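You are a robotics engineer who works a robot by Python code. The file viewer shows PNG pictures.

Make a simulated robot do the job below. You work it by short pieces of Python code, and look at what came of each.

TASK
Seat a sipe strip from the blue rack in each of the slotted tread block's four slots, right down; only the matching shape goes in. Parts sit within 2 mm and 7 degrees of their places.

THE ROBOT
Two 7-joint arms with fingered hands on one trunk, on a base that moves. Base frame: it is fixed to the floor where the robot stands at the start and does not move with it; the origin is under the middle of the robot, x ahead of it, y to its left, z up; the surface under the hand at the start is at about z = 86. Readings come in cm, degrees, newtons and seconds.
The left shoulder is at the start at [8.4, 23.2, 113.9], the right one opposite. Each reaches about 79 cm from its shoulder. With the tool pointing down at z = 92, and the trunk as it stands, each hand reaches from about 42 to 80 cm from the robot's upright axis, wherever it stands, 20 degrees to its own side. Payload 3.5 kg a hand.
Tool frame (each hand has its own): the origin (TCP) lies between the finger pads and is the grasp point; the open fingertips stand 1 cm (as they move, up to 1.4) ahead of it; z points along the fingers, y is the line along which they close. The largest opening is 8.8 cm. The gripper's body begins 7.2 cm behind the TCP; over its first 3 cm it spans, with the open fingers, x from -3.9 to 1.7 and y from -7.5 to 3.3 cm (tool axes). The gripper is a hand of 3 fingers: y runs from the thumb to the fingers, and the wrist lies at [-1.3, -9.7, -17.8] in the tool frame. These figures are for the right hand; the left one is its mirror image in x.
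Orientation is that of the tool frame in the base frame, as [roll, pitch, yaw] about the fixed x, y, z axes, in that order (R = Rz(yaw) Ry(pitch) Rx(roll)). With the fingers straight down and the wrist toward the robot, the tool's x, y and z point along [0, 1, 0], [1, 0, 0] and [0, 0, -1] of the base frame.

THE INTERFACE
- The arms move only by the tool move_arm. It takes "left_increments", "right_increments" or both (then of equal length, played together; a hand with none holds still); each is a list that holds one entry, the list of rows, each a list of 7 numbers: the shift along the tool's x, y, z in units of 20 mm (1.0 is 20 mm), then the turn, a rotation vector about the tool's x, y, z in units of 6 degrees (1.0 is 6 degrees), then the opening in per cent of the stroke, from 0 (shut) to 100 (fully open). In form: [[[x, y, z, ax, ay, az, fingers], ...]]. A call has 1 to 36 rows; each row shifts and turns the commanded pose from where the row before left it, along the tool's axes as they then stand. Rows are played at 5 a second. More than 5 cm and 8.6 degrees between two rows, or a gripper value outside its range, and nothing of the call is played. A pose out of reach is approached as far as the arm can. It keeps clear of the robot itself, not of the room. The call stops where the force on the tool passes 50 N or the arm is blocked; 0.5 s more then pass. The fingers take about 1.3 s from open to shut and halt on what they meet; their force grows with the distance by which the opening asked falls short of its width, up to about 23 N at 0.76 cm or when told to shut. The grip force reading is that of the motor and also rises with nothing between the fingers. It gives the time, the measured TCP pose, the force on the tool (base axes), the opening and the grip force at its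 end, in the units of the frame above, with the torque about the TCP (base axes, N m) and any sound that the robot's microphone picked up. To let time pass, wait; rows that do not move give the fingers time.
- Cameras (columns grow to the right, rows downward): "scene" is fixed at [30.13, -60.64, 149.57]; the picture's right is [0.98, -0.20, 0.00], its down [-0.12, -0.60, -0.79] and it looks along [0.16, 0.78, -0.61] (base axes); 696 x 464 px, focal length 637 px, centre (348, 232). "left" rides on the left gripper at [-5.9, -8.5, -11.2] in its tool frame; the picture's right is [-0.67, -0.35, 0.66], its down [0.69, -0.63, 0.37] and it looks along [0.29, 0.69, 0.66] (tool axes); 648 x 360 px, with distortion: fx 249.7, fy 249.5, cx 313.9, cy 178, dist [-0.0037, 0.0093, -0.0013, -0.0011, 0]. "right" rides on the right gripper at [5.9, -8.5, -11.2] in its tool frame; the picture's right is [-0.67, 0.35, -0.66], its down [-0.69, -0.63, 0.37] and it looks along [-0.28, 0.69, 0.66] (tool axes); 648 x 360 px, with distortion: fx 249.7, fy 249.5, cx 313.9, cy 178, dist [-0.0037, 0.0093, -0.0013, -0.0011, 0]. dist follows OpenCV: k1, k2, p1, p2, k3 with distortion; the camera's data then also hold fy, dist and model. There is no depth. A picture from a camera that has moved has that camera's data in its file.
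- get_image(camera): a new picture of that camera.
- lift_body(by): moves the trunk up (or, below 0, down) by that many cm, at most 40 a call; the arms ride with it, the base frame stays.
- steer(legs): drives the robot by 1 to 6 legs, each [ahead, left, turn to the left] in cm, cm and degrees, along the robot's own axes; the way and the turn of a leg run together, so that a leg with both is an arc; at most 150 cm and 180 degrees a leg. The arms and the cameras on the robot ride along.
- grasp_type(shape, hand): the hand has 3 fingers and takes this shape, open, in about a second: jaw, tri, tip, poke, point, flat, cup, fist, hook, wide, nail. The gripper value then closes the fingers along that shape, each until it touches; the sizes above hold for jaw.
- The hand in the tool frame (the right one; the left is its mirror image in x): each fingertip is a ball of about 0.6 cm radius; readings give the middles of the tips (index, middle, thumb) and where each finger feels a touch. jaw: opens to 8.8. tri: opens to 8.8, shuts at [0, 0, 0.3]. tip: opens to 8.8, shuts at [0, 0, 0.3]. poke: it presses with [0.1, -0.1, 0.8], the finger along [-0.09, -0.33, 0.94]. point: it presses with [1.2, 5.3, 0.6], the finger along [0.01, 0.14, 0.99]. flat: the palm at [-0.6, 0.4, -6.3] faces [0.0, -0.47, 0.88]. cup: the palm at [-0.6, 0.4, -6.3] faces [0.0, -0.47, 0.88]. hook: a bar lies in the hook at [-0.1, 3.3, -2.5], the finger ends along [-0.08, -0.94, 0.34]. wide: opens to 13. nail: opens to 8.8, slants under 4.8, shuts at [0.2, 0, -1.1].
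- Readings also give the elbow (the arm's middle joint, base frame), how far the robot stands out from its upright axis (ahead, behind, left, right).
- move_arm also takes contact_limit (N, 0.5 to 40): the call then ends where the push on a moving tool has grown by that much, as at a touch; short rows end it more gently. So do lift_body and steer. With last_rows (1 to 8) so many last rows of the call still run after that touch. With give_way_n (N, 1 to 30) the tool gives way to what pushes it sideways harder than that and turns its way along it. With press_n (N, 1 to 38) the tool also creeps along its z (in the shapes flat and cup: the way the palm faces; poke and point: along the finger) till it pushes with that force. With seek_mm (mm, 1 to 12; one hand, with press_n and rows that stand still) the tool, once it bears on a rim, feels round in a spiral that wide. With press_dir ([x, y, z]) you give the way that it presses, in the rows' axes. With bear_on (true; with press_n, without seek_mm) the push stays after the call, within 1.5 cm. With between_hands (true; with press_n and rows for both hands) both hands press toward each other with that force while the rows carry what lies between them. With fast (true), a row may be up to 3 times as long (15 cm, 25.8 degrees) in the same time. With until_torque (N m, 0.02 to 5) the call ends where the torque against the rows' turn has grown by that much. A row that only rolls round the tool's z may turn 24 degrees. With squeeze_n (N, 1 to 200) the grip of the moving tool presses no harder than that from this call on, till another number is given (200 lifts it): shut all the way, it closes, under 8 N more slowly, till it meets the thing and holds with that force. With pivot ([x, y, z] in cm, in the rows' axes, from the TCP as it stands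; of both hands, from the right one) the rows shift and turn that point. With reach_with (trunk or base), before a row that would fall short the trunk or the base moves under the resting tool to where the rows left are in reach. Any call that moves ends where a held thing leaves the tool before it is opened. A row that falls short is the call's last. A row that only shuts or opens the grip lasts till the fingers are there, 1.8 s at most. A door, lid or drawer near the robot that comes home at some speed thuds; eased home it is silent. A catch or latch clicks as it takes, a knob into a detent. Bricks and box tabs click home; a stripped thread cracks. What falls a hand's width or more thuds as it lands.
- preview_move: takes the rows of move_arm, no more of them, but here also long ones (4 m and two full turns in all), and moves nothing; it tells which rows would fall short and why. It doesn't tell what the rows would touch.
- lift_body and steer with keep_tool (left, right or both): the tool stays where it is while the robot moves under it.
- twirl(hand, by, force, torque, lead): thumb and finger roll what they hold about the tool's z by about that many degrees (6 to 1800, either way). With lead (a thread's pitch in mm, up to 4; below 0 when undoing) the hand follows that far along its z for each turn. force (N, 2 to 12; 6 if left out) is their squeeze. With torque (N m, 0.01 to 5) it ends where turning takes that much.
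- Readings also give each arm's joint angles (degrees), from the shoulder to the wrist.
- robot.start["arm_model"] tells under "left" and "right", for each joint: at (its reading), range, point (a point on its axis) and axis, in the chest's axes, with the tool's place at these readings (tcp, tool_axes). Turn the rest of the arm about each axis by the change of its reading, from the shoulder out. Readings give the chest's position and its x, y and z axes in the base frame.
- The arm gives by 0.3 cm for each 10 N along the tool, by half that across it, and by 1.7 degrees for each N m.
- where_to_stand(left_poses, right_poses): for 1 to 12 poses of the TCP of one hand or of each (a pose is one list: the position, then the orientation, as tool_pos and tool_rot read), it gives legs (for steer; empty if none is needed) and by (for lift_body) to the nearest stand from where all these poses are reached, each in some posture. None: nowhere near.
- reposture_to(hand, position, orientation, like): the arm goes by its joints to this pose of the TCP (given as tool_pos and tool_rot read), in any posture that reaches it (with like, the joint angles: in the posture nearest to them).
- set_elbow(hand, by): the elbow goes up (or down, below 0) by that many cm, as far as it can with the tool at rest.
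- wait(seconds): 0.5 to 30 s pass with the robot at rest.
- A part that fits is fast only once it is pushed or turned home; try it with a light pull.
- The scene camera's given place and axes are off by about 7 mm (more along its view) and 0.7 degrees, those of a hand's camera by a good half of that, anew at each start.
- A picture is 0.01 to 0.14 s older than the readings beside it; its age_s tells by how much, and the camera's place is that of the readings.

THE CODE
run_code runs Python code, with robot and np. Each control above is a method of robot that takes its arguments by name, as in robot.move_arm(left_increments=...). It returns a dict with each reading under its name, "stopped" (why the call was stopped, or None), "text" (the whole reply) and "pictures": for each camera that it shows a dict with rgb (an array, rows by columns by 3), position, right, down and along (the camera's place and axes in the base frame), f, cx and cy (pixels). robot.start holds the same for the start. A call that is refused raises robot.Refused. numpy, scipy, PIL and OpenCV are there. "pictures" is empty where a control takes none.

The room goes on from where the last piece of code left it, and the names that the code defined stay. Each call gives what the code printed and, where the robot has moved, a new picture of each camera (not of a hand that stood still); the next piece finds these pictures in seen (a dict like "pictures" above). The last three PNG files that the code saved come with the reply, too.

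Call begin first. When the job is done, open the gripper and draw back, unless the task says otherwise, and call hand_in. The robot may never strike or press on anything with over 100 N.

Request:
begin()

```text
The code runs in /workdir/runs/start0.
clock: 0.0
left_tool_pos: [44.23, 11.35, 111.98]
left_tool_rot: [-179.9, 0.0, 90.1]
left_wrist_force: [-0.5, -0.2, 0.7]
left_ft_torque: [0.02, -0.04, 0.02]
left_grip_width: 8.76
left_grasp_force: 0.0
left_shape: jaw
left_fingertips: [[-0.47, 4.94, 0.24], [0.92, 5.03, 0.34], [0.01, -4.99, 0.12]]
left_joint angles: [113.0, 67.2, -65.2, 125.3, 120.3, -112.5, 120.7]
left_elbow: [29.97, 40.84, 125.82]
right_tool_pos: [43.92, -23.8, 120.25]
right_tool_rot: [-179.9, 0.1, 90.0]
right_wrist_force: [-0.1, 0.3, -0.6]
right_ft_torque: [-0.01, 0.05, -0.01]
right_grip_width: 8.74
right_grasp_force: 0.1
right_shape: jaw
right_fingertips: [[0.45, 4.87, 0.19], [-0.9, 4.97, 0.34], [0.04, -5.01, 0.12]]
right_joint angles: [109.2, 86.7, -51.7, 117.7, -125.2, 117.8, -161.2]
right_elbow: [22.04, -47.66, 125.45]
trunk travel left (down, up): [-20.0, 25.5]
robot x, y, heading: [0.31, 0.29, -0.1]
stands out: [50.7, 23.0, 47.0, 54.3]
chest position: [2.52, -0.02, 112.21]
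chest axes: [[0.9848, 0.0001, -0.1739], [0.0, 1.0, 0.0004], [0.1739, -0.0004, 0.9848]]
at 0 s; pictures: scene, right, left
```

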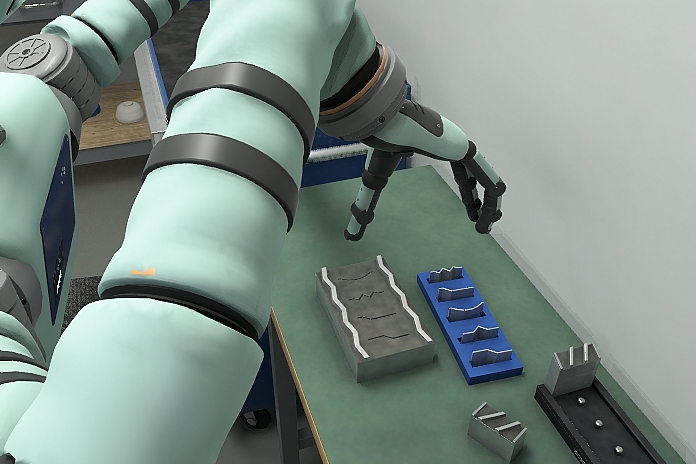

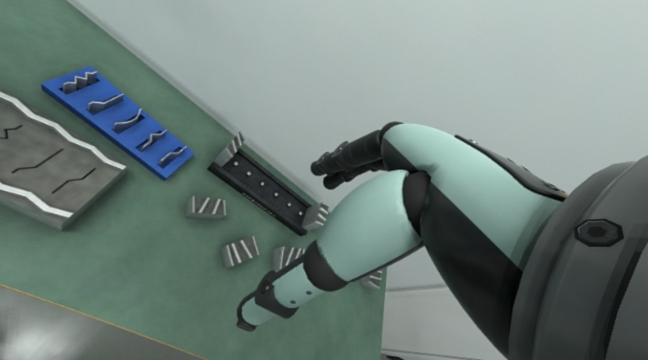

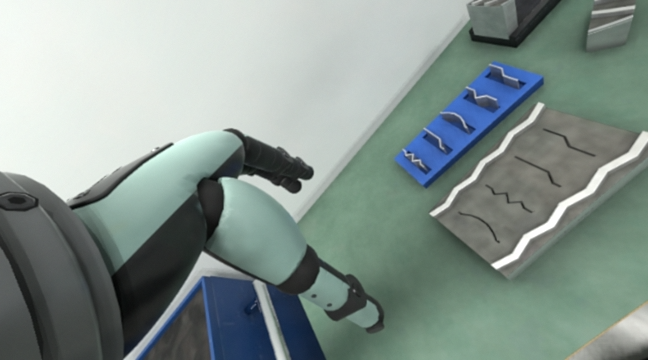

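```python
import numpy as np, cv2
from PIL import Image
print(robot.start.keys())
for k,v in robot.start['pictures'].items():
    print(k,{a:(b if a!='rgb' else b.shape) for a,b in v.items()})
print(robot.start['arm_model'])
def crop(img,box,s,name):
    x0,y0,x1,y1=box
    c=cv2.resize(img[y0:y1,x0:x1],None,fx=s,fy=s,interpolation=cv2.INTER_CUBIC)
    Image.fromarray(c).save(name)
P=robot.start['pictures']
crop(P['scene']['rgb'],(300,240,540,400),5,'a.png')
crop(P['left']['rgb'],(380,50,648,290),4,'b.png')
crop(P['right']['rgb'],(0,50,240,240),5,'c.png')
```

```text
dict_keys(['stopped', 'text', 'clock', 'left_tool_pos', 'left_tool_rot', 'left_wrist_force', 'left_ft_torque', 'left_grip_width', 'left_grasp_force', 'left_shape', 'left_fingertips', 'left_joint angles', 'left_elbow', 'right_tool_pos', 'right_tool_rot', 'right_wrist_force', 'right_ft_torque', 'right_grip_width', 'right_grasp_force', 'right_shape', 'right_fingertips', 'right_joint angles', 'right_elbow', 'trunk travel left (down, up)', 'robot x, y, heading', 'stands out', 'chest position', 'chest axes', 'pictures', 'arm_model'])
scene {'position': array([ 30.13, -60.64, 149.57]), 'right': array([ 0.9804, -0.1971,  0.    ]), 'down': array([-0.12  , -0.597 , -0.7932]), 'along': array([ 0.1564,  0.7776, -0.609 ]), 'f': 637.4, 'cx': 348.0, 'cy': 232.0, 'age_s': 0.084, 'rgb': (464, 696, 3)}
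right {'position': array([ 35.42, -17.9 , 131.34]), 'right': array([ 0.3493, -0.6695,  0.6556]), 'down': array([-0.6293, -0.6859, -0.3652]), 'along': array([ 0.6942, -0.2849, -0.6609]), 'f': 249.7, 'cx': 313.9, 'cy': 178.0, 'fy': 249.5, 'dist': array([-0.0037,  0.0093, -0.0013, -0.0011,  0.    ]), 'model': 'radial', 'age_s': 0.021, 'rgb': (360, 648, 3)}
left {'position': array([ 35.72,   5.53, 123.09]), 'right': array([-0.3497, -0.6707, -0.6541]), 'down': array([-0.6302,  0.6851, -0.3656]), 'along': array([ 0.6932,  0.2843, -0.6623]), 'f': 249.7, 'cx': 313.9, 'cy': 178.0, 'fy': 249.5, 'dist': array([-0.0037,  0.0093, -0.0013, -0.0011,  0.    ]), 'model': 'radial', 'age_s': 0.033, 'rgb': (360, 648, 3)}
{'left': {'at': [113.02, 67.17, -65.18, 125.26, 120.26, -112.47, 120.69], 'range': [[-66.0, 170.0], [-23.0, 147.0], [-147.0, 147.0], [2.0, 144.0], [-164.0, 164.0], [-164.0, 164.0], [-172.0, 172.0]], 'point': [[3.64, 17.35, 0.07], [5.46, 23.27, 2.72], [10.8, 29.21, 6.95], [24.61, 40.9, 18.13], [27.22, 32.11, 20.95], [28.12, 12.79, 22.97], [32.15, 12.79, 19.23]], 'axis': [[0.0008, -0.9555, -0.2951], [-0.3937, -0.2716, 0.8782], [-0.5904, -0.6575, -0.468], [0.6531, -0.0485, -0.7557], [-0.0463, 0.9935, -0.1038], [-0.8735, 0.4412, -0.2058], [-0.7328, 0.0002, 0.6804]], 'slides': [False, False, False, False, False, False, False], 'tcp': [40.78, 11.52, 7.17], 'tool_axes': [[-0.0007, 1.0, -0.001], [0.9844, 0.0008, 0.1758], [0.1758, -0.0009, -0.9844]]}, 'right': {'at': [109.17, 86.7, -51.74, 117.67, -125.21, 117.83, -161.15], 'range': [[-66.0, 170.0], [-23.0, 147.0], [-147.0, 147.0], [2.0, 144.0], [-164.0, 164.0], [-164.0, 164.0], [-172.0, 172.0]], 'point': [[3.63, -17.25, 0.08], [5.51, -23.21, 2.62], [8.48, -30.99, 6.12], [16.84, -47.67, 16.35], [20.9, -41.42, 22.4], [26.35, -24.92,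 31.11], [30.38, -24.92, 27.37]], 'axis': [[-0.001, -0.9552, 0.2959], [0.3312, -0.2795, -0.9012], [0.3294, -0.8608, 0.388], [-0.8076, -0.0439, 0.5881], [0.2802, 0.8489, 0.4482], [0.1762, 0.8192, -0.5457], [0.7328, -0.0003, -0.6804]], 'slides': [False, False, False, False, False, False, False], 'tcp': [39.01, -23.66, 15.31], 'tool_axes': [[0.0, 1.0, -0.0005], [0.9844, 0.0001, 0.1758], [0.1758, -0.0005, -0.9844]]}}
at 0 s; pictures: a.png, b.png, c.png
```

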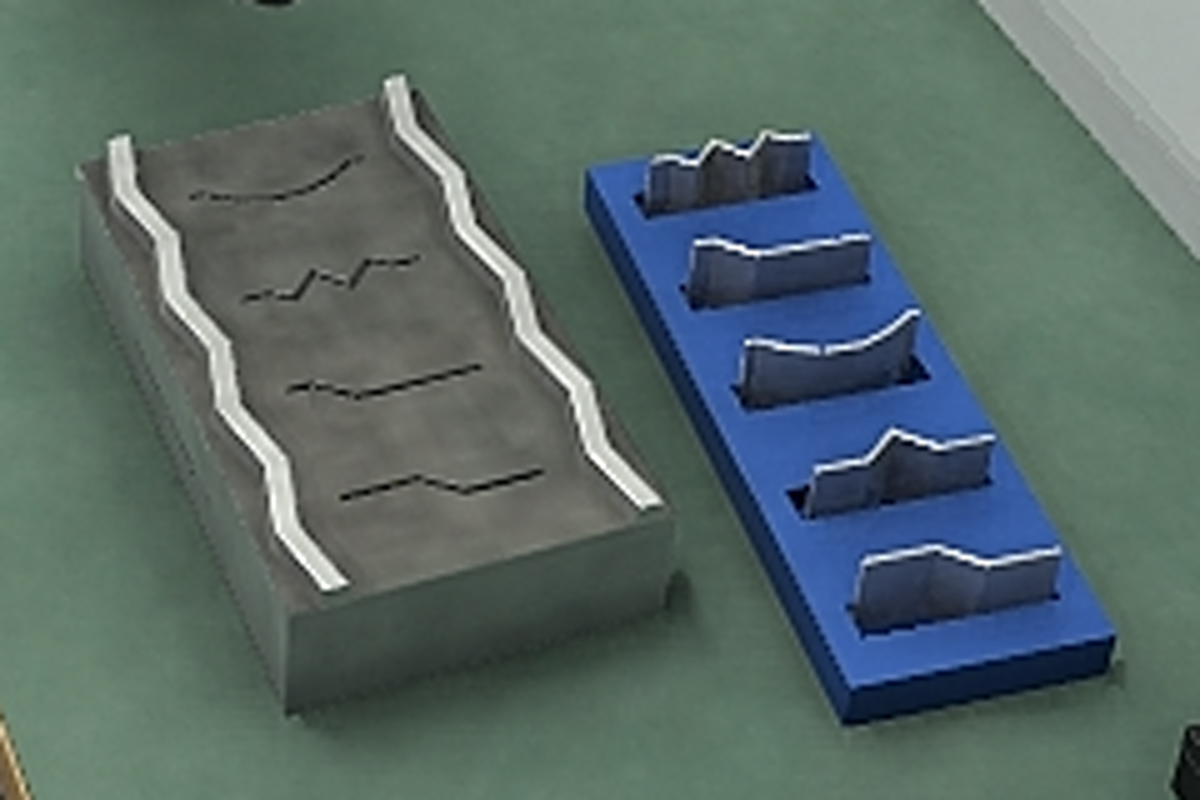

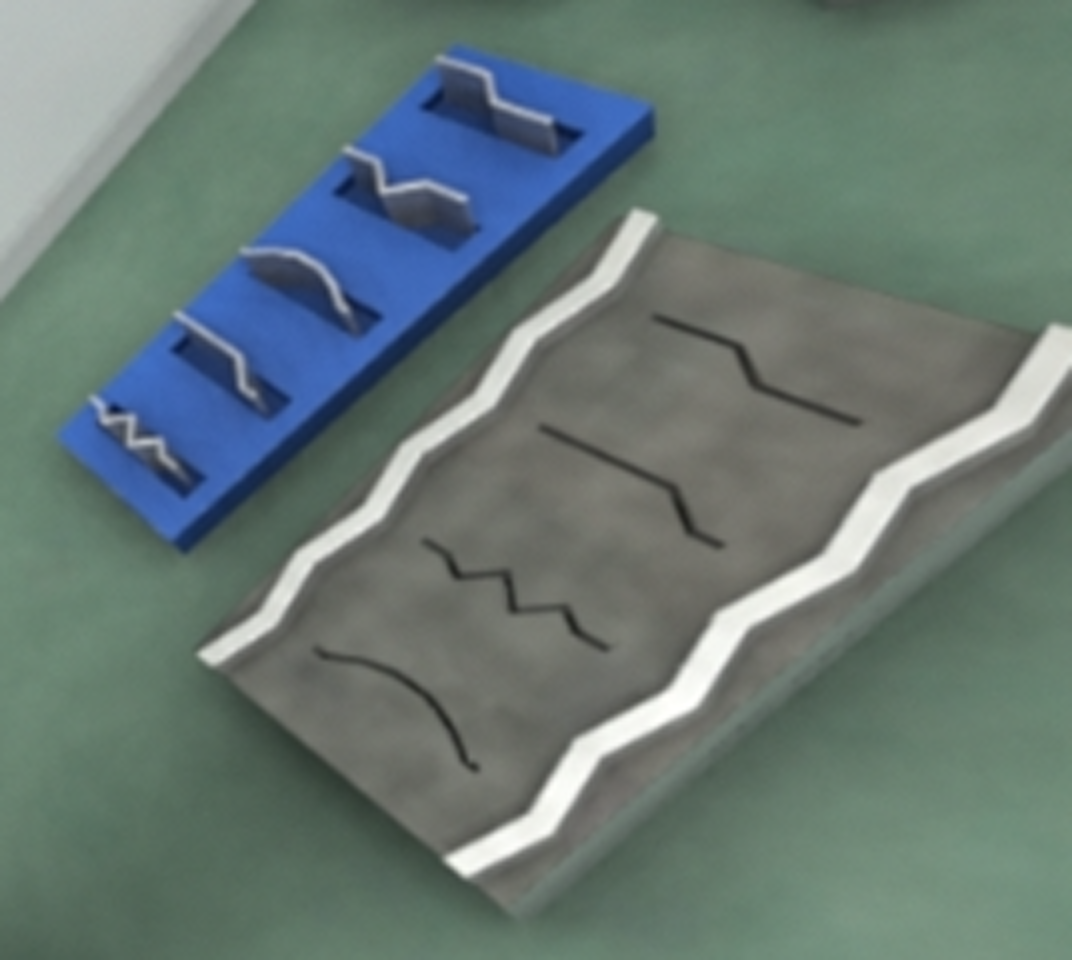

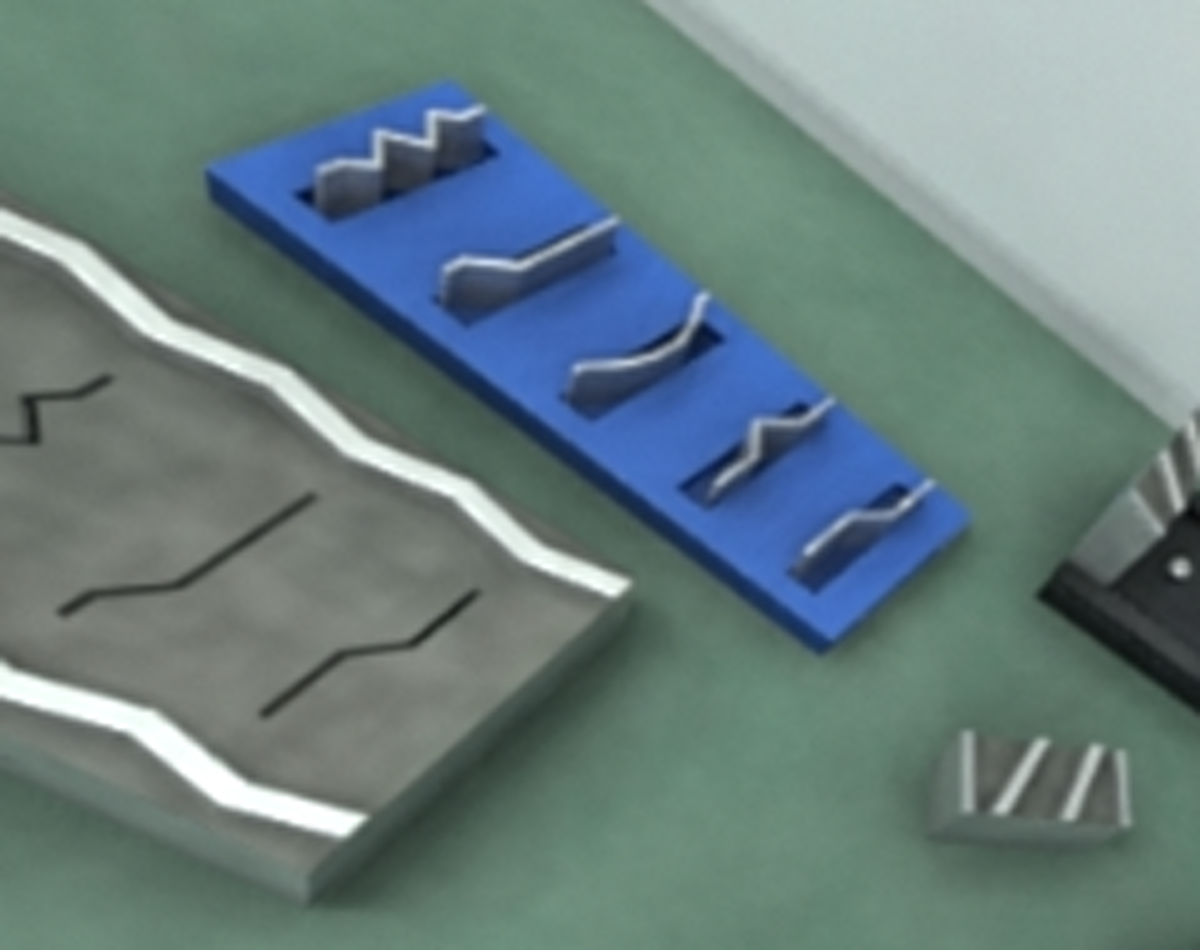

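```python
from scipy.spatial.transform import Rotation as Rot
from scipy.optimize import least_squares
def camK(c):
    return np.array([[c['f'],0,c['cx']],[0,c.get('fy',c['f']),c['cy']],[0,0,1.]]), np.array(c.get('dist',np.zeros(5)),float)
def camR(c): # cam->base
    M=np.stack([c['right'],c['down'],c['along']],1)
    u,s,vt=np.linalg.svd(M); return u@vt
def ray(c,uv):
    K,d=camK(c)
    n=cv2.undistortPoints(np.array(uv,float).reshape(-1,1,2),K,d).reshape(-1,2)
    v=np.c_[n,np.ones(len(n))]@camR(c).T
    return v/np.linalg.norm(v,axis=1,keepdims=True)
def proj(c,X):
    K,d=camK(c)
    Xc=(np.array(X,float).reshape(-1,3)-c['position'])@camR(c)
    return cv2.projectPoints(Xc,np.zeros(3),np.zeros(3),K,d)[0].reshape(-1,2)
def tri(obs):
    A=np.zeros((3,3));b=np.zeros(3)
    for c,uv in obs:
        v=ray(c,uv)[0];M=np.eye(3)-np.outer(v,v);A+=M;b+=M@c['position']
    X=np.linalg.solve(A,b)
    return X,[np.round(proj(c,X)[0]-uv,1) for c,uv in obs]
def onz(c,uv,z):
    v=ray(c,uv);t=(z-c['position'][2])/v[:,2]
    return c['position']+v*t[:,None]
S,L,R_=P['scene'],P['left'],P['right']
def s_(x,y): return (S,np.array([300+(x+.5)/5-.5,240+(y+.5)/5-.5]))
def l_(x,y): return (L,np.array([380+(x+.5)/4-.5,50+(y+.5)/4-.5]))
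def r_(x,y): return (R_,np.array([0+(x+.5)/5-.5,50+(y+.5)/5-.5]))
pts={'slot4 near':[s_(341,498),l_(861,423),r_(263,716)],
'slot4 far':[s_(544,471),l_(654,317),r_(478,591)],
'slot3 near':[s_(288,391),l_(724,546),r_(60,613)],
'slot3 far':[s_(481,367),l_(540,427),r_(316,495)],
'slot2 near':[s_(243,300),l_(609,649)],
'slot2 far':[s_(419,258),l_(424,541),r_(112,377)],
'slot1 near':[s_(190,197),l_(478,770)],
'slot1 far':[s_(361,157),l_(316,650)],
'rack c1':[s_(585,170),l_(181,541),r_(206,170)],
'rack c2':[s_(846,688),l_(655,105),r_(828,642)],
'rack c3':[s_(1114,634),l_(455,44),r_(971,513)],
'rack c4':[s_(815,130),l_(58,433),r_(455,80)],
'strip5 near':[s_(862,561),l_(553,122),r_(805,556)],
'strip5 far':[s_(1060,549),l_(437,60),r_(933,483)],
'strip1 near':[s_(651,160),l_(180,468),r_(318,172)],
'strip1 far':[s_(810,135),l_(91,399),r_(484,108)],
'strip3 near':[s_(745,342),l_(349,316),r_(573,370)],
'strip3 far':[s_(918,312),l_(243,251),r_(706,294)],
'block corner top':[s_(290,615),r_(308,878)],
'block corner bot':[s_(287,714),r_(308,902)],
}
for k,o in pts.items():
    X,e=tri(o);print(k,X.round(2),e)
```

```text
slot4 near [43.97 -6.99 90.47] [array([ 4.1, -2. ]), array([3.1, 2.6]), array([-1.3,  2.2])]
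slot4 far [49.07 -7.12 90.5 ] [array([ 3.1, -1.9]), array([1.4, 1.4]), array([-1. ,  1.9])]
slot3 near [43.46 -3.11 90.55] [array([ 4.1, -2.1]), array([2.7, 2.8]), array([-1.3,  2.6])]
slot3 far [48.54 -3.25 90.57] [array([ 3.6, -2.1]), array([1.8, 1.7]), array([-1.5,  2.1])]
slot2 near [42.87  0.27 90.58] [array([ 3.4, -1.1]), array([4.7, 3.6])]
slot2 far [47.95  0.99 90.71] [array([ 3.7, -2.1]), array([1.9, 1.8]), array([-1.9,  2.2])]
slot1 near [42.26  4.55 90.64] [array([ 3.5, -1.1]), array([4.5, 4.1])]
slot1 far [47.18  5.17 90.78] [array([ 2.8, -1.3]), array([3.2, 2.7])]
rack c1 [54.05  5.72 88.83] [array([ 3. , -2.3]), array([0.6, 0.8]), array([-1.8,  2.5])]
rack c2 [ 55.11 -13.42  88.24] [array([ 3.3, -2.5]), array([1.7, 1.5]), array([-0.5,  1.6])]
rack c3 [ 62.17 -13.14  88.34] [array([ 2.9, -2.7]), array([0.8, 0.9]), array([-0.7,  1.7])]
rack c4 [61.13  6.04 88.91] [array([ 2.8, -2.4]), array([0.8, 0.5]), array([-1.7,  1.9])]
strip5 near [ 56.07 -11.11  89.96] [array([ 2.6, -1.8]), array([1.3, 0.9]), array([-0.7,  1.1])]
strip5 far [ 61.06 -11.68  89.94] [array([ 2.7, -1.9]), array([0.8, 0.3]), array([-1.2,  1.3])]
strip1 near [55.3   3.98 90.43] [array([ 2.6, -2.1]), array([0.8, 0.8]), array([-1.4,  2. ])]
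strip1 far [60.18  4.26 90.35] [array([ 2.9, -2.3]), array([0.9, 0.5]), array([-1.8,  1.8])]
strip3 near [55.72 -3.21 90.03] [array([ 2.7, -2. ]), array([0.6, 0.5]), array([-1.5,  1.9])]
strip3 far [60.57 -3.1  90.16] [array([ 2.4, -2.2]), array([0.6, 0.5]), array([-1.1,  1.8])]
block corner top [ 41.78 -10.24  90.  ] [array([ 2.7, -0.6]), array([-3.2,  2.2])]
block corner bot [41.91 -9.97 85.97] [array([ 3.4, -0.8]), array([-3.8,  2.7])]
at 0 s; pictures: none, as the robot has not moved
```

```python
import pickle,time
last=dict(robot.start)
def pose(h,r=None):
    r=r or last
    return np.array(r[h+'_tool_pos'],float), Rot.from_euler('xyz',r[h+'_tool_rot'],degrees=True).as_matrix()
def Rdown(yaw,tiltx=0,tilty=0):
    # yaw = direction of tool y in the base frame (deg); tilts about base x,y
    R=Rot.from_euler('xyz',[180,0,90+yaw],degrees=True)
    return (Rot.from_euler('xy',[tiltx,tilty],degrees=True)*R).as_matrix()
def rows_to(p0,R0,p1,R1,g,step=2.0,astep=6.0,n=None):
    rv=Rot.from_matrix(R0.T@R1).as_rotvec()
    if n is None:
        n=int(max(1,np.ceil(np.linalg.norm(p1-p0)/step),np.ceil(np.degrees(np.linalg.norm(rv))/astep)))
    rows=[];R=R0.copy();dR=Rot.from_rotvec(rv/n).as_matrix()
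    for i in range(n):
        d=R.T@((p1-p0)/n)
        rows.append([*(d/2.0),*(np.degrees(rv/n)/6.0),g]);R=R@dR
    return [[float(x) for x in r] for r in rows]
grip={'left':100.,'right':100.}
def upd(r):
    global last
    last={**last,**r};return r
def brief(h,r=None):
    r=r or last
    print(h,'t',r['clock'],'p',r[h+'_tool_pos'],'rot',r[h+'_tool_rot'],'F',r[h+'_wrist_force'],'T',r[h+'_ft_torque'],'w',r[h+'_grip_width'],'gf',r[h+'_grasp_force'],'stopped:',r['stopped'])
def mv(h,rows,**kw):
    r=upd(robot.move_arm(**{h+'_increments':[rows]},**kw));return r
def goto(h,p,R=None,g=None,step=2.0,astep=6.0,n=None,quiet=False,**kw):
    p0,R0=pose(h)
    if R is None:R=R0
    if g is not None:grip[h]=g
    rows=rows_to(p0,R0,np.array(p,float),R,grip[h],step,astep,n)
    for i in range(0,len(rows),36):
        r=mv(h,rows[i:i+36],**kw)
        if r['stopped']:break
    if not quiet or r['stopped']:brief(h)
    return r
def preview(h,wps,step=4,astep=8):
    p0,R0=pose(h);rows=[]
    for p,R in wps:
        rows+=rows_to(p0,R0,np.array(p,float),R,grip[h],step,astep);p0,R0=np.array(p,float),R
    r=robot.preview_move(**{h+'_increments':[rows]});print(len(rows),r['text']);return r
print(Rdown(0).round(2),Rdown(90).round(2))
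r=preview('right',[([52,-10,104],Rdown(90)),([58,-11,90],Rdown(90)),([58,4,90],Rdown(90)),([45,5,91],Rdown(97)),([46.5,-7,91],Rdown(90))])
r=preview('left',[([52,10,104],Rdown(-90)),([58,-11,90],Rdown(-90)),([58,4,90],Rdown(-90)),([45,5,91],Rdown(-83)),([46.5,-7,91],Rdown(-90))])
```

```text
[[ 0.  1.  0.]
 [ 1. -0. -0.]
 [ 0.  0. -1.]] [[-1.  0.  0.]
 [ 0.  1.  0.]
 [ 0.  0. -1.]]
28 right hand would fall short: row 5, 6, 7, 8, 9, 10, 11, 12, 20 (row 5: joint 7 at its end (1 is at the shoulder); short by 1.8 cm and 7.0 degrees; another posture of the arm reaches the last pose; with reach_with the robot looks for a place from which the rows are in reach)
right fingertips at the last pose, as now bent (base frame): [[45.9, -2.0, 91.0], [47.3, -1.9, 90.9], [46.4, -11.9, 91.0]]
31 every row is in reach
left fingertips at the last pose, as now bent (base frame): [[46.0, -11.8, 90.9], [47.4, -11.9, 90.8], [46.5, -1.9, 91.0]]
at 0 s; pictures: scene
```

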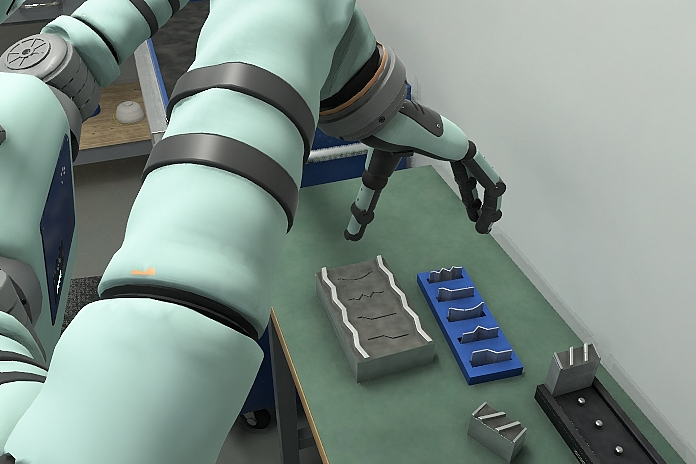

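```python
views=[]
def snap(cam,store=True,tag=''):
    r=robot.get_image(camera=cam)
    upd(r)
    c=dict(r['pictures'][cam]);c['cam']=cam;c['tag']=tag
    if cam!='scene':
        c['tp'],c['tR']=pose(cam);c['tips']=np.array(last[cam+'_fingertips'])
    if store:views.append(c)
    return c
r=goto('left',[50,6,104],Rdown(-90),step=3,astep=8)
print(r['text'])
r=robot.get_image(camera='left');print(r.keys());print(r['text'])
```

```text
left t 3.4 p [49.96, 6.09, 104.15] rot [-179.9, -0.1, 0.0] F [0.7, -0.1, -0.4] T [-0.02, 0.03, 0.01] w 8.76 gf 0.0 stopped: None
clock: 3.4
left_tool_pos: [49.96, 6.09, 104.15]
left_tool_rot: [-179.9, -0.1, 0.0]
left_wrist_force: [0.7, -0.1, -0.4]
left_ft_torque: [-0.02, 0.03, 0.01]
left_grip_width: 8.76
left_grasp_force: 0.0
left_shape: jaw
left_fingertips: [[-0.47, 4.94, 0.24], [0.92, 5.03, 0.34], [0.01, -4.99, 0.12]]
left_joint angles: [81.4, 47.4, -41.0, 94.6, 131.9, -98.8, 3.2]
left_elbow: [35.2, 37.02, 110.57]
right_tool_pos: [43.9, -23.8, 120.23]
right_tool_rot: [-179.9, 0.0, 90.0]
right_wrist_force: [-0.5, 0.0, -0.1]
right_ft_torque: [-0.01, 0.02, 0.01]
right_grip_width: 8.75
right_grasp_force: 0.0
right_shape: jaw
right_fingertips: [[0.45, 4.87, 0.19], [-0.9, 4.97, 0.34], [0.04, -5.01, 0.12]]
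right_joint angles: [109.3, 86.7, -51.7, 117.7, -125.1, 118.0, -161.2]
right_elbow: [22.04, -47.66, 125.45]
left joints allow a turn about the tool's z of: [40.0, -170.0]
trunk travel left (down, up): [-20.0, 25.5]
robot x, y, heading: [0.31, 0.29, -0.1]
stands out: [56.5, 23.0, 44.5, 54.3]
chest position: [2.48, -0.11, 112.13]
chest axes: [[0.9846, 0.0001, -0.1749], [0.0, 1.0, 0.0006], [0.1749, -0.0006, 0.9846]]
dict_keys(['stopped', 'text', 'taken', 'pictures'])
taken
at 3 s; pictures: scene, left
```

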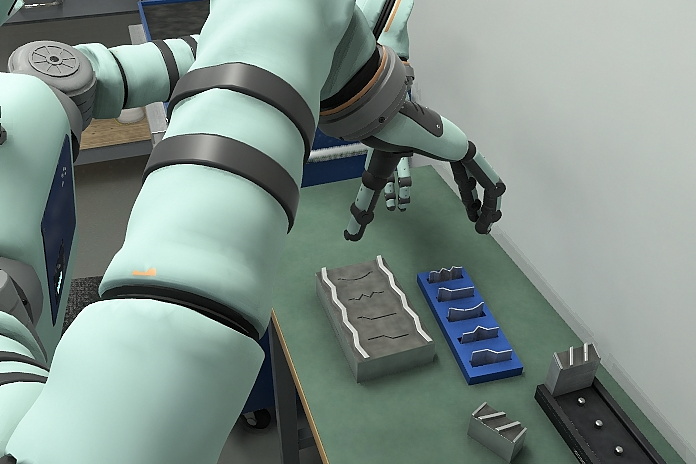

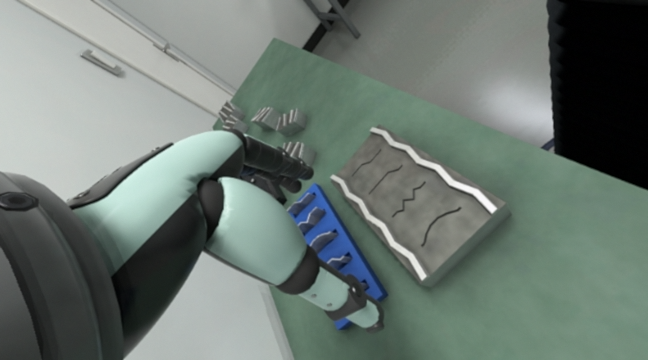

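```python
def snap(cam,store=True,tag='',w=0.5):
    if w: upd(robot.wait(seconds=w))
    r=robot.get_image(camera=cam)
    c=dict(r['pictures'][cam]);c['cam']=cam;c['tag']=tag
    if cam!='scene':
        c['tp'],c['tR']=pose(cam);c['tips']=np.array(last[cam+'_fingertips'])
    if store:views.append(c)
    return c
print(onz(S,[[432,166],[690,458],[560,310],[272,308],[325,462]],86.3).round(1))
print(onz(S,[[500,455],[540,400]],86.3).round(1))
c=snap('left');print({k:v for k,v in c.items() if k!='rgb'})
print((c['position']-c['tp'])@c['tR'], c['tR'].T@camR(c))
c=snap('left',store=False);print({k:v for k,v in c.items() if k!='rgb'})
print(last['text'])
```

```text
[[ 65.9  37.1  86.3]
 [ 75.6 -27.9  86.3]
 [ 72.   -3.4  86.3]
 [ 32.4   5.   86.3]
 [ 35.6 -20.4  86.3]]
[[ 55.  -23.4  86.3]
 [ 62.6 -17.3  86.3]]
{'position': array([ 43.97,  14.5 , 115.4 ]), 'right': array([-0.6685,  0.3496, -0.6564]), 'down': array([ 0.6858,  0.631 , -0.3624]), 'along': array([ 0.2876, -0.6925, -0.6616]), 'f': 249.7, 'cx': 313.9, 'cy': 178.0, 'fy': 249.5, 'dist': array([-0.0037,  0.0093, -0.0013, -0.0011,  0.    ]), 'model': 'radial', 'age_s': 0.023, 'cam': 'left', 'tag': '', 'tp': array([ 49.96,   6.11, 104.15]), 'tR': array([[ 0.99999695,  0.00174837,  0.00174228],
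       [ 0.00174533, -0.99999695,  0.00174837],
       [ 0.00174533, -0.00174533, -0.99999695]]), 'tips': array([[-0.47,  4.94,  0.24],
       [ 0.92,  5.03,  0.34],
       [ 0.01, -4.99,  0.12]])}
[ -5.95570353  -8.42008206 -11.24573313] [[-0.66903706  0.68633167  0.28519863]
 [-0.34959128 -0.62923212  0.69415624]
 [ 0.65587755  0.36471329  0.66091517]]
{'position': array([ 43.97,  14.5 , 115.4 ]), 'right': array([-0.6685,  0.3495, -0.6565]), 'down': array([ 0.6858,  0.6311, -0.3624]), 'along': array([ 0.2876, -0.6925, -0.6616]), 'f': 249.7, 'cx': 313.9, 'cy': 178.0, 'fy': 249.5, 'dist': array([-0.0037,  0.0093, -0.0013, -0.0011,  0.    ]), 'model': 'radial', 'age_s': 0.034, 'cam': 'left', 'tag': '', 'tp': array([ 49.95,   6.11, 104.15]), 'tR': array([[ 0.99999695,  0.00174837,  0.00174228],
       [ 0.00174533, -0.99999695,  0.00174837],
       [ 0.00174533, -0.00174533, -0.99999695]]), 'tips': array([[-0.47,  4.94,  0.24],
       [ 0.92,  5.03,  0.34],
       [ 0.01, -4.99,  0.12]])}
clock: 4.4
left_tool_pos: [49.95, 6.11, 104.15]
left_tool_rot: [-179.9, -0.1, 0.1]
left_wrist_force: [0.7, 0.2, -0.1]
left_mean force: [-0.16, 0.4, 0.26]
left_ft_torque: [0.01, 0.01, -0.02]
left_grip_width: 8.76
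left_grasp_force: 0.0
left_shape: jaw
left_fingertips: [[-0.47, 4.94, 0.24], [0.92, 5.03, 0.34], [0.01, -4.99, 0.12]]
left_joint angles: [81.4, 47.4, -41.0, 94.6, 131.9, -98.8, 3.3]
left_elbow: [35.2, 37.02, 110.57]
right_tool_pos: [43.88, -23.79, 120.24]
right_tool_rot: [-179.9, 0.1, 90.0]
right_wrist_force: [0.1, -0.4, -0.2]
right_mean force: [0.01, 0.17, 0.57]
right_ft_torque: [-0.03, 0.01, 0.0]
right_grip_width: 8.75
right_grasp_force: 0.1
right_shape: jaw
right_fingertips: [[0.45, 4.87, 0.19], [-0.9, 4.97, 0.34], [0.04, -5.01, 0.12]]
right_joint angles: [109.3, 86.7, -51.7, 117.7, -125.1, 118.0, -161.2]
right_elbow: [22.04, -47.66, 125.45]
trunk travel left (down, up): [-20.0, 25.5]
robot x, y, heading: [0.31, 0.29, -0.1]
stands out: [56.5, 23.0, 44.5, 54.3]
chest position: [2.47, -0.11, 112.13]
chest axes: [[0.9846, 0.0001, -0.1748], [0.0, 1.0, 0.0005], [0.1748, -0.0005, 0.9846]]
at 4 s; pictures: scene
```

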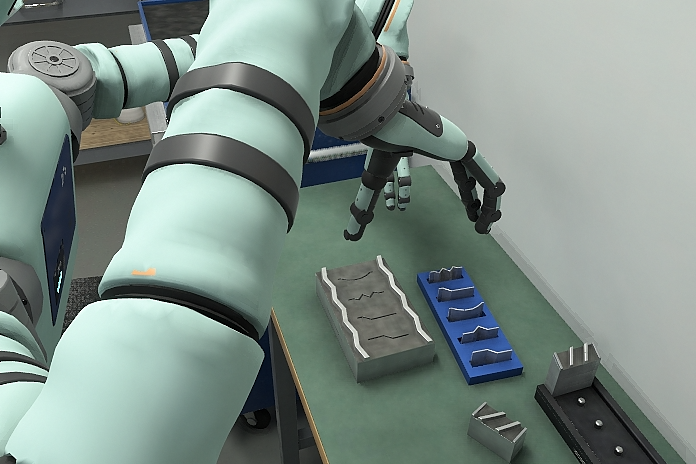

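```python
views.clear()
plan=[([50,6,104],Rdown(-90)),
([49,0,96],Rdown(-90)),
([49,-7,96],Rdown(-90)),
([54,-10,97],Rdown(-90,0,0)),
([61,-12,96],Rdown(-90)),
([61,-6,96],Rdown(-90)),
([61,0,96],Rdown(-90)),
([60,2,98],Rdown(-55)),
([52,3,97],Rdown(-55)),
]
r=preview('left',plan[1:])
for i,(p,R) in enumerate(plan):
    if i: 
        r=goto('left',p,R,step=2.5,astep=8)
        if r['stopped']:break
    snap('left',tag='cal%d'%i)
def mosaic(vs,name,cols=3,s=1):
    ims=[v['rgb'] for v in vs]
    while len(ims)%cols: ims.append(np.zeros_like(ims[0]))
    M=np.vstack([np.hstack(ims[i:i+cols]) for i in range(0,len(ims),cols)])
    if s!=1:M=cv2.resize(M,None,fx=s,fy=s,interpolation=cv2.INTER_CUBIC)
    Image.fromarray(M).save(name)
mosaic(views,'a.png')
```

```text
21 left hand would fall short: row 9 (row 9: the arm is stretched; short by 0.5 cm and 0.0 degrees; another posture of the arm reaches the last pose; with reach_with the robot looks for a place from which the rows are in reach)
left fingertips at the last pose, as now bent (base frame): [[54.4, -1.3, 96.8], [55.6, -0.6, 96.7], [49.1, 7.1, 96.9]]
left t 6.4 p [49.02, 0.09, 95.92] rot [-179.8, -0.1, 0.1] F [-0.1, -0.9, 0.1] T [0.03, 0.05, 0.0] w 8.76 gf 0.1 stopped: None
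left t 8.0 p [48.88, -7.12, 95.95] rot [-179.8, 0.1, -0.5] F [0.5, -0.1, 0.3] T [0.01, -0.02, 0.02] w 8.76 gf 0.0 stopped: None
left t 9.5 p [54.02, -9.95, 97.08] rot [179.8, 0.4, 0.0] F [0.2, -0.4, 0.2] T [-0.01, 0.0, 0.01] w 8.76 gf 0.2 stopped: None
left t 11.2 p [60.76, -12.02, 96.06] rot [179.7, 0.2, 0.1] F [0.0, -1.1, -0.6] T [-0.01, 0.04, 0.02] w 8.76 gf 0.0 stopped: None
left t 12.8 p [60.87, -5.63, 95.93] rot [180.0, -0.1, 0.1] F [-0.3, 0.5, 0.2] T [-0.03, -0.01, -0.03] w 8.76 gf 0.0 stopped: None
left t 14.2 p [60.92, -0.06, 96.01] rot [179.9, -0.1, 0.0] F [-0.1, 0.6, -0.3] T [0.02, -0.01, 0.0] w 8.76 gf 0.0 stopped: None
left t 16.1 p [59.84, 2.06, 97.96] rot [179.7, 0.0, 35.3] F [0.3, 0.2, -0.6] T [0.02, -0.02, 0.0] w 8.76 gf 0.1 stopped: None
left t 17.7 p [52.0, 2.93, 97.04] rot [-180.0, 0.1, 35.2] F [0.2, 1.3, 0.3] T [0.0, 0.01, 0.0] w 8.76 gf 0.1 stopped: None
at 18 s; pictures: scene, left, a.png
```

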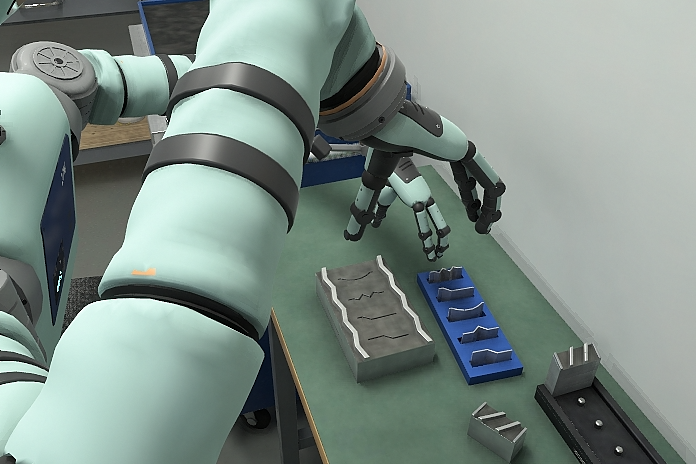

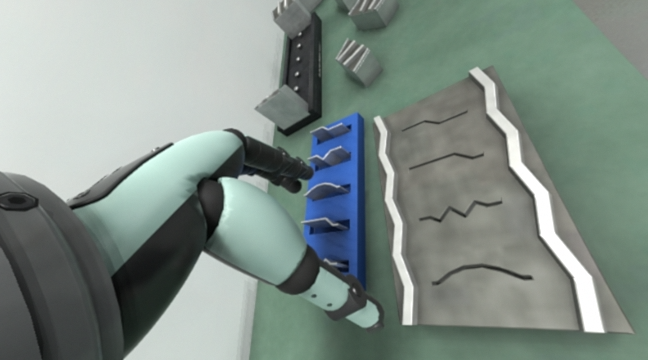

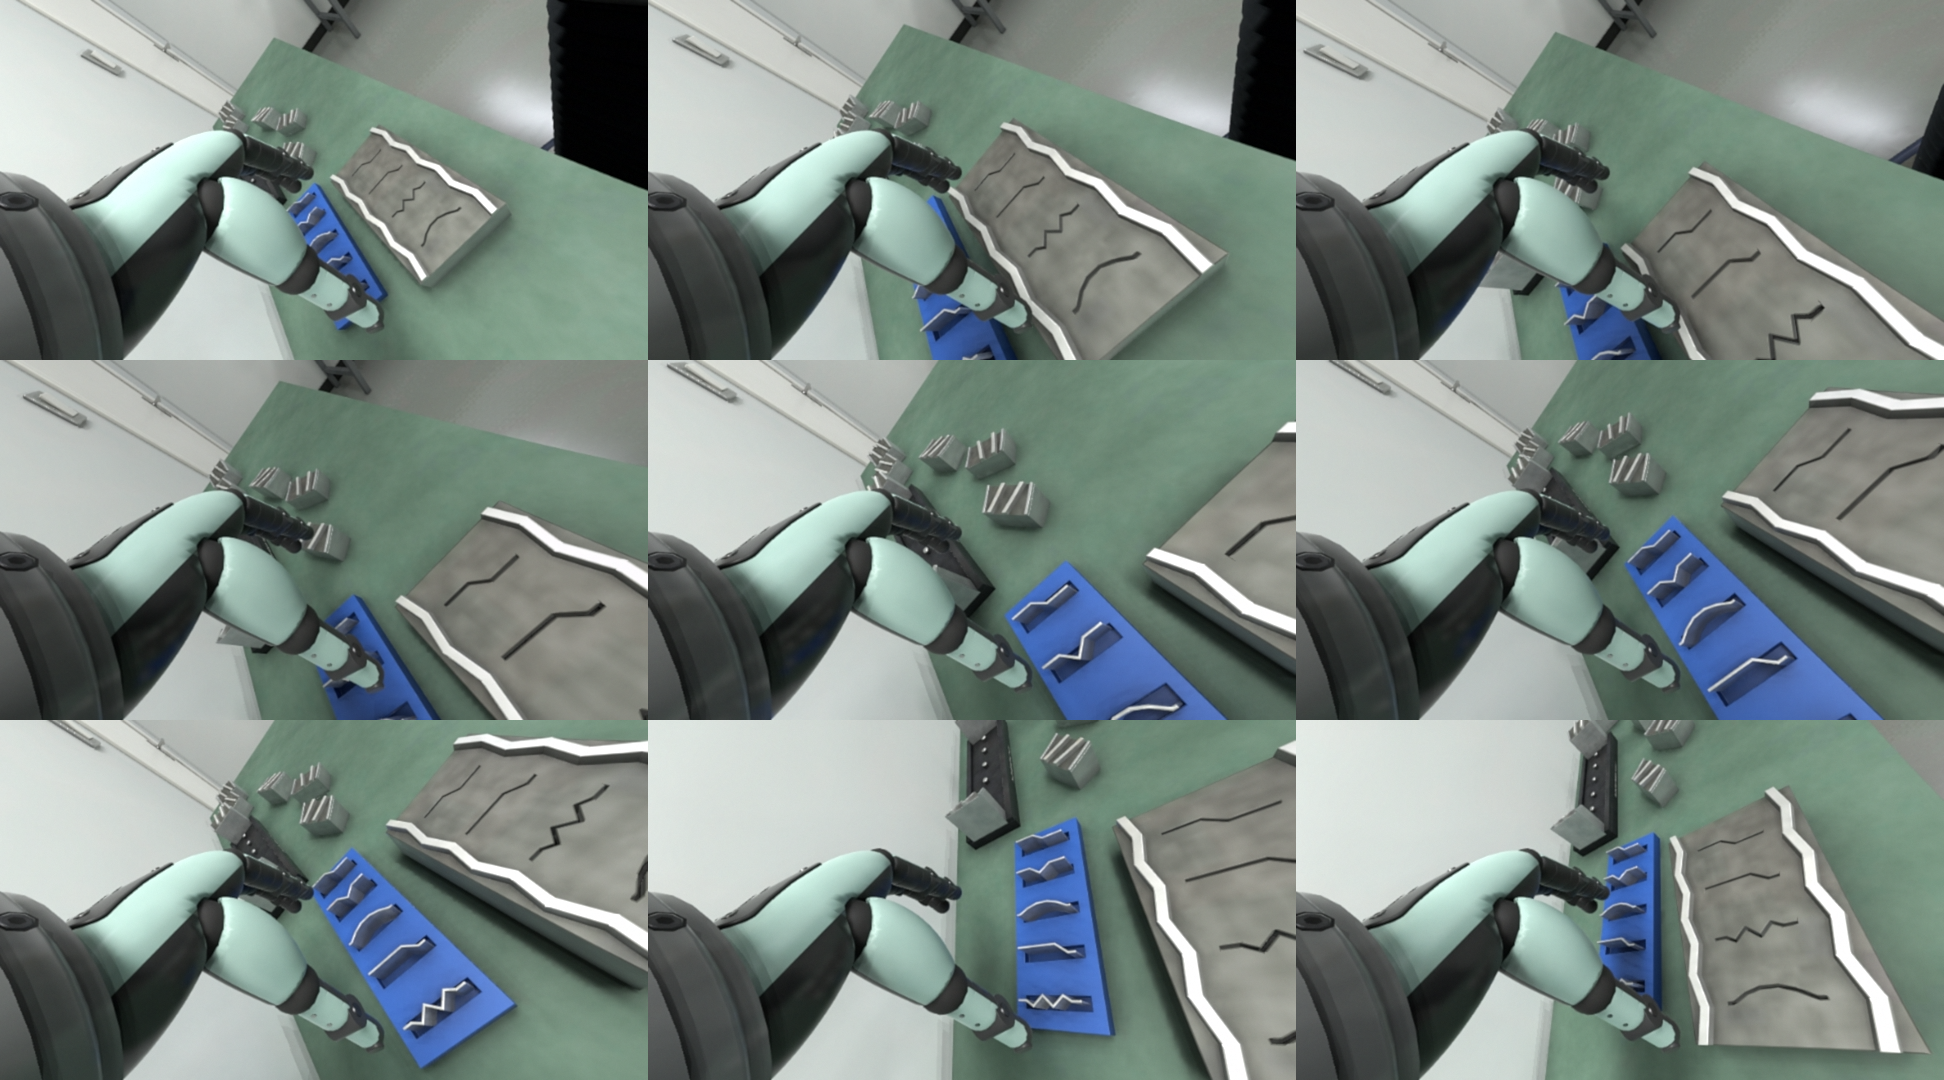

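```python
plan=[([52,4,99],Rdown(-20)),
([50,2,98],Rdown(-70,25,0)),
([56,5,97],Rdown(-80,25,0)),
([52,0,98],Rdown(-80,0,20)),
([52,-2,98],Rdown(-80,0,-20)),
([55,-2,98],Rdown(-115,0,0)),
([52,-2,100],Rdown(-90,-20,0)),
]
r=preview('left',plan,step=6,astep=14)
```

```text
21 every row is in reach
left fingertips at the last pose, as now bent (base frame): [[51.5, -6.6, 101.5], [52.9, -6.8, 101.4], [52.0, 2.7, 98.2]]
at 18 s; pictures: scene
```

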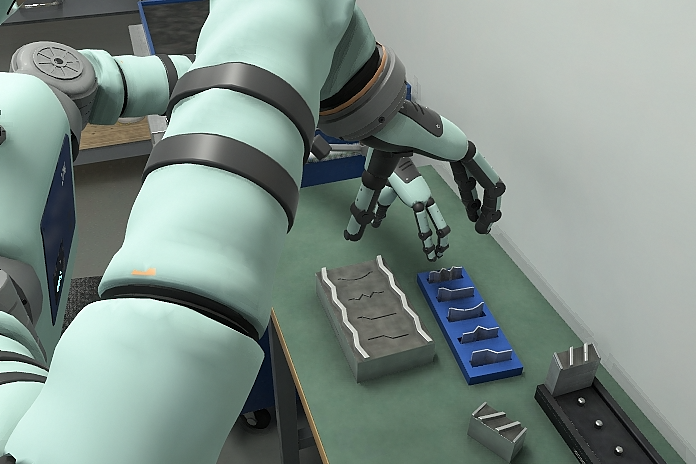

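```python
for i,(p,R) in enumerate(plan):
    r=goto('left',p,R,step=2.5,astep=7)
    if r['stopped']:break
    snap('left',tag='calb%d'%i,w=0.7)
mosaic(views[9:],'a.png')
```

```text
left t 19.6 p [52.09, 4.08, 99.02] rot [-179.9, 0.0, 69.9] F [0.4, 0.5, 0.0] T [-0.05, 0.01, 0.05] w 8.76 gf 0.0 stopped: None
left t 22.2 p [49.93, 1.95, 97.91] rot [-156.1, -8.2, 18.3] F [-0.1, 0.2, 0.1] T [-0.02, 0.0, 0.0] w 8.76 gf 0.2 stopped: None
left t 23.9 p [56.12, 4.92, 97.03] rot [-155.1, -4.5, 8.9] F [0.1, -0.5, 0.2] T [-0.03, -0.03, 0.03] w 8.76 gf 0.2 stopped: None
left t 26.0 p [51.84, 0.08, 98.09] rot [-176.3, 19.5, 10.8] F [0.3, 0.2, 0.1] T [0.01, 0.0, 0.01] w 8.76 gf 0.0 stopped: None
left t 28.3 p [51.92, -2.21, 97.96] rot [176.8, -19.8, 10.7] F [0.3, 0.1, 0.9] T [-0.03, -0.01, 0.01] w 8.76 gf 0.0 stopped: None
left t 30.7 p [55.05, -1.96, 98.06] rot [179.7, -0.1, -25.5] F [-0.3, -0.2, 0.5] T [-0.03, 0.01, 0.0] w 8.76 gf 0.1 stopped: None
left t 32.9 p [51.97, -2.03, 100.12] rot [159.9, 0.1, 0.3] F [0.7, -0.2, 0.2] T [0.01, -0.03, 0.01] w 8.76 gf 0.0 stopped: None
at 34 s; pictures: scene, left, a.png
```

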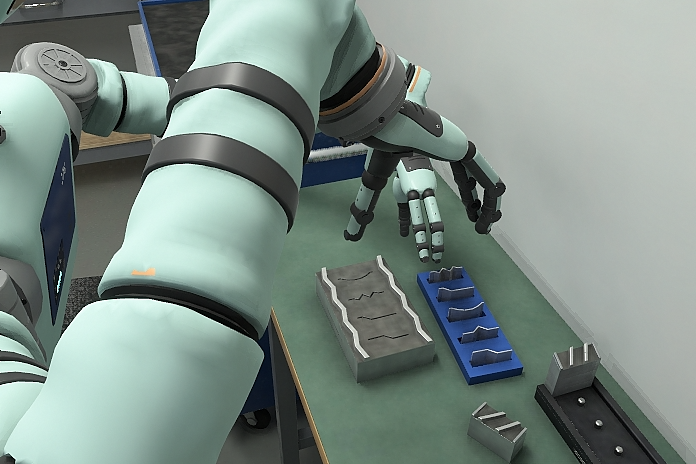

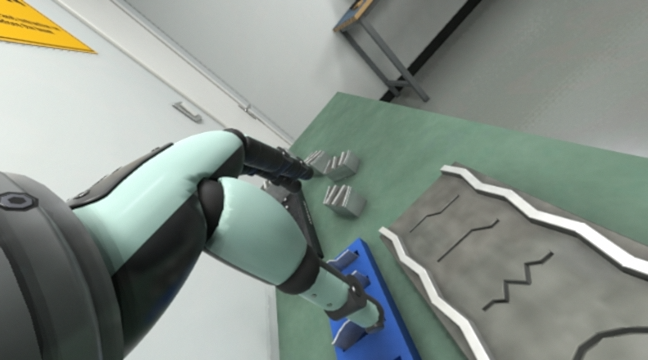

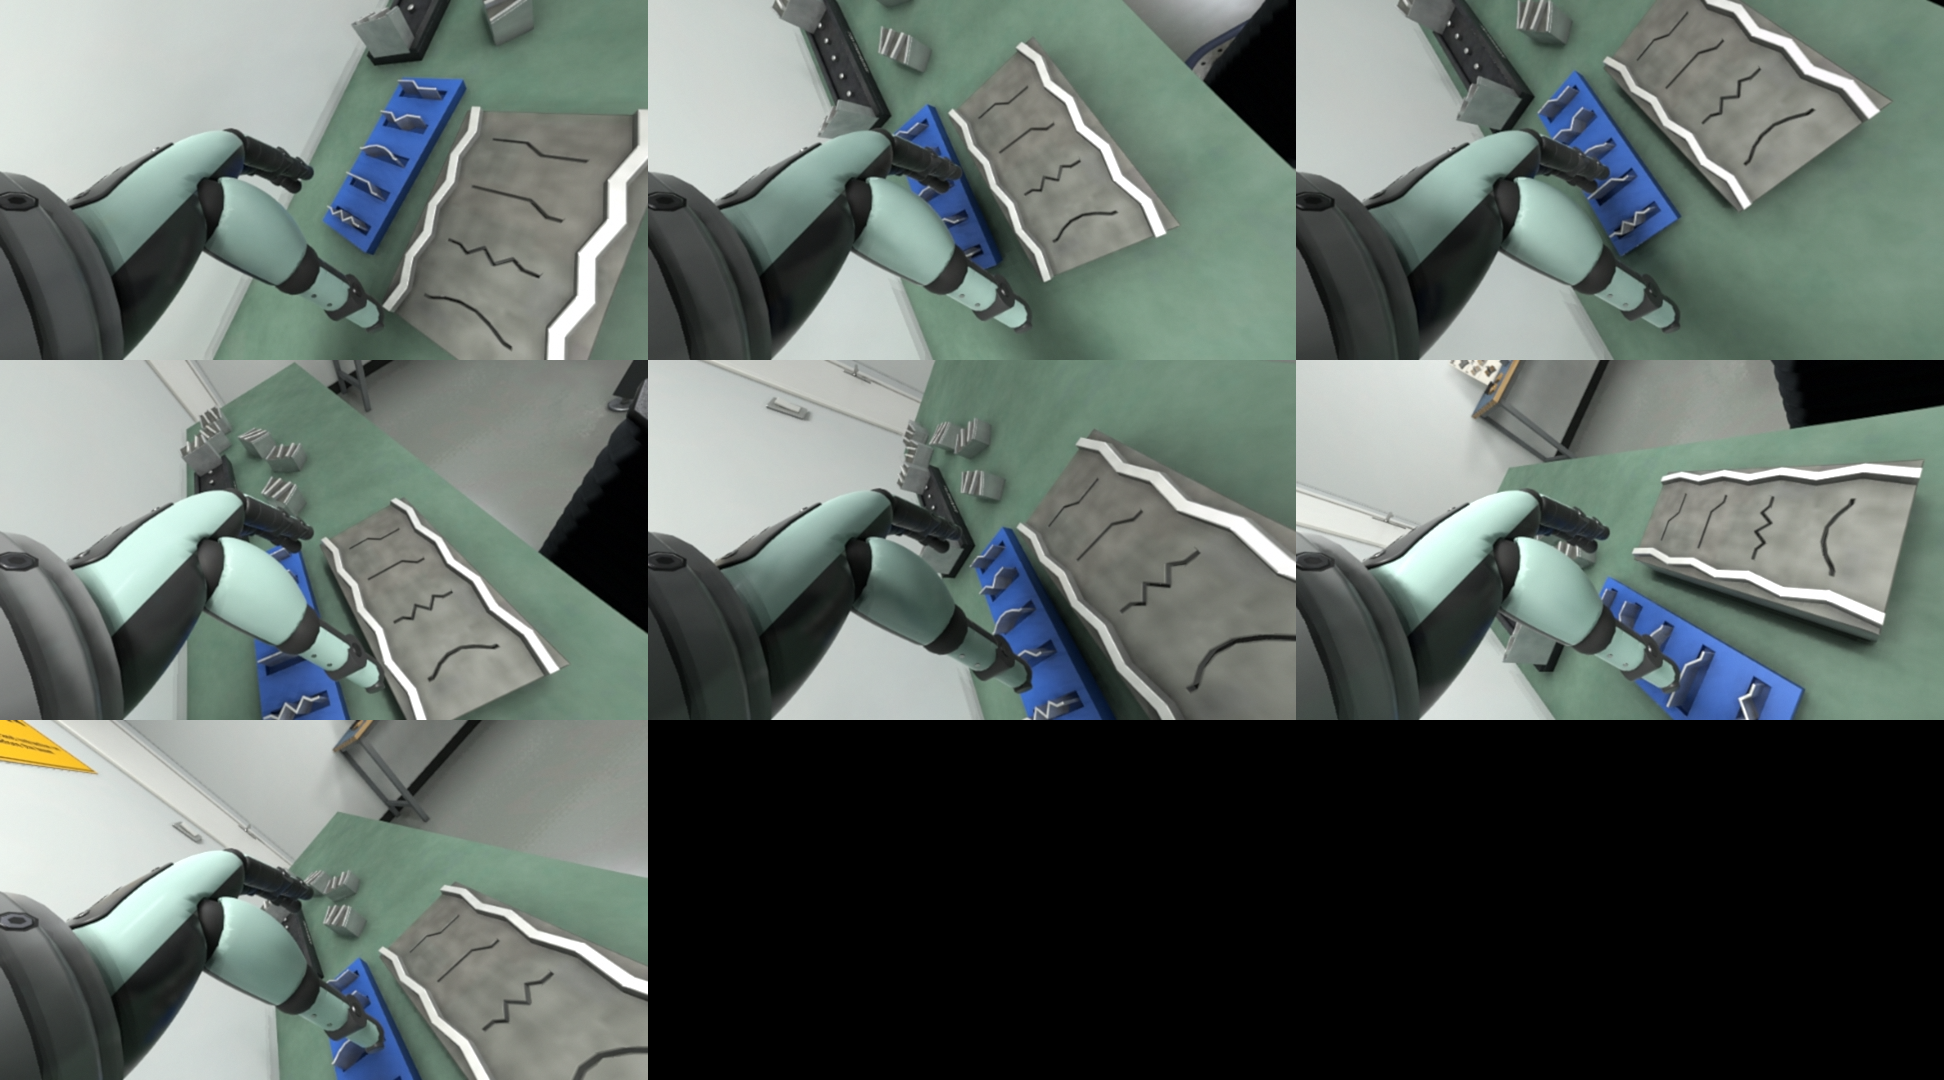

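```python
pickle.dump(views,open('views.pkl','wb'))
corr={'left':np.zeros(6),'right':np.zeros(6),'scene':np.zeros(6)}
def fix(c,x=None):
    x=corr[c['cam']] if x is None else x
    R=camR(c);R2=R@Rot.from_rotvec(np.radians(x[3:6])).as_matrix()
    d=dict(c);d['position']=c['position']+R@x[:3];d['right'],d['down'],d['along']=R2.T
    return d
def proj(c,X):
    X=np.array(X,float).reshape(-1,3)
    Xc=(X-c['position'])@np.stack([c['right'],c['down'],c['along']],1)
    x=Xc[:,0]/Xc[:,2];y=Xc[:,1]/Xc[:,2]
    if 'dist' in c:
        k1,k2,p1,p2,k3=c['dist'];r2=x*x+y*y;rad=1+k1*r2+k2*r2*r2+k3*r2**3
        x,y=x*rad+2*p1*x*y+p2*(r2+2*x*x),y*rad+p1*(r2+2*y*y)+2*p2*x*y
    return np.c_[c['f']*x+c['cx'],c.get('fy',c['f'])*y+c['cy']]
def rect(c,box,z,s=40):
    # picture with +x to the right, +y up
    x0,x1,y0,y1=box
    xs=x0+(np.arange(int((x1-x0)*s)))/s;ys=y1-(np.arange(int((y1-y0)*s)))/s
    X,Y=np.meshgrid(xs,ys)
    uv=proj(c,np.c_[X.ravel(),Y.ravel(),np.full(X.size,z)]).astype(np.float32).reshape(*X.shape,2)
    return cv2.remap(c['rgb'],uv[...,0],uv[...,1],cv2.INTER_CUBIC)
ims=[rect(fix(views[i]),(41,51,-10,8),90.2,40) for i in [1,8,9,10,11,12,13,14]]
Image.fromarray(np.vstack([np.hstack(ims[:4]),np.hstack(ims[4:])])).save('a.png')
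```

```text
at 34 s; pictures: a.png
```

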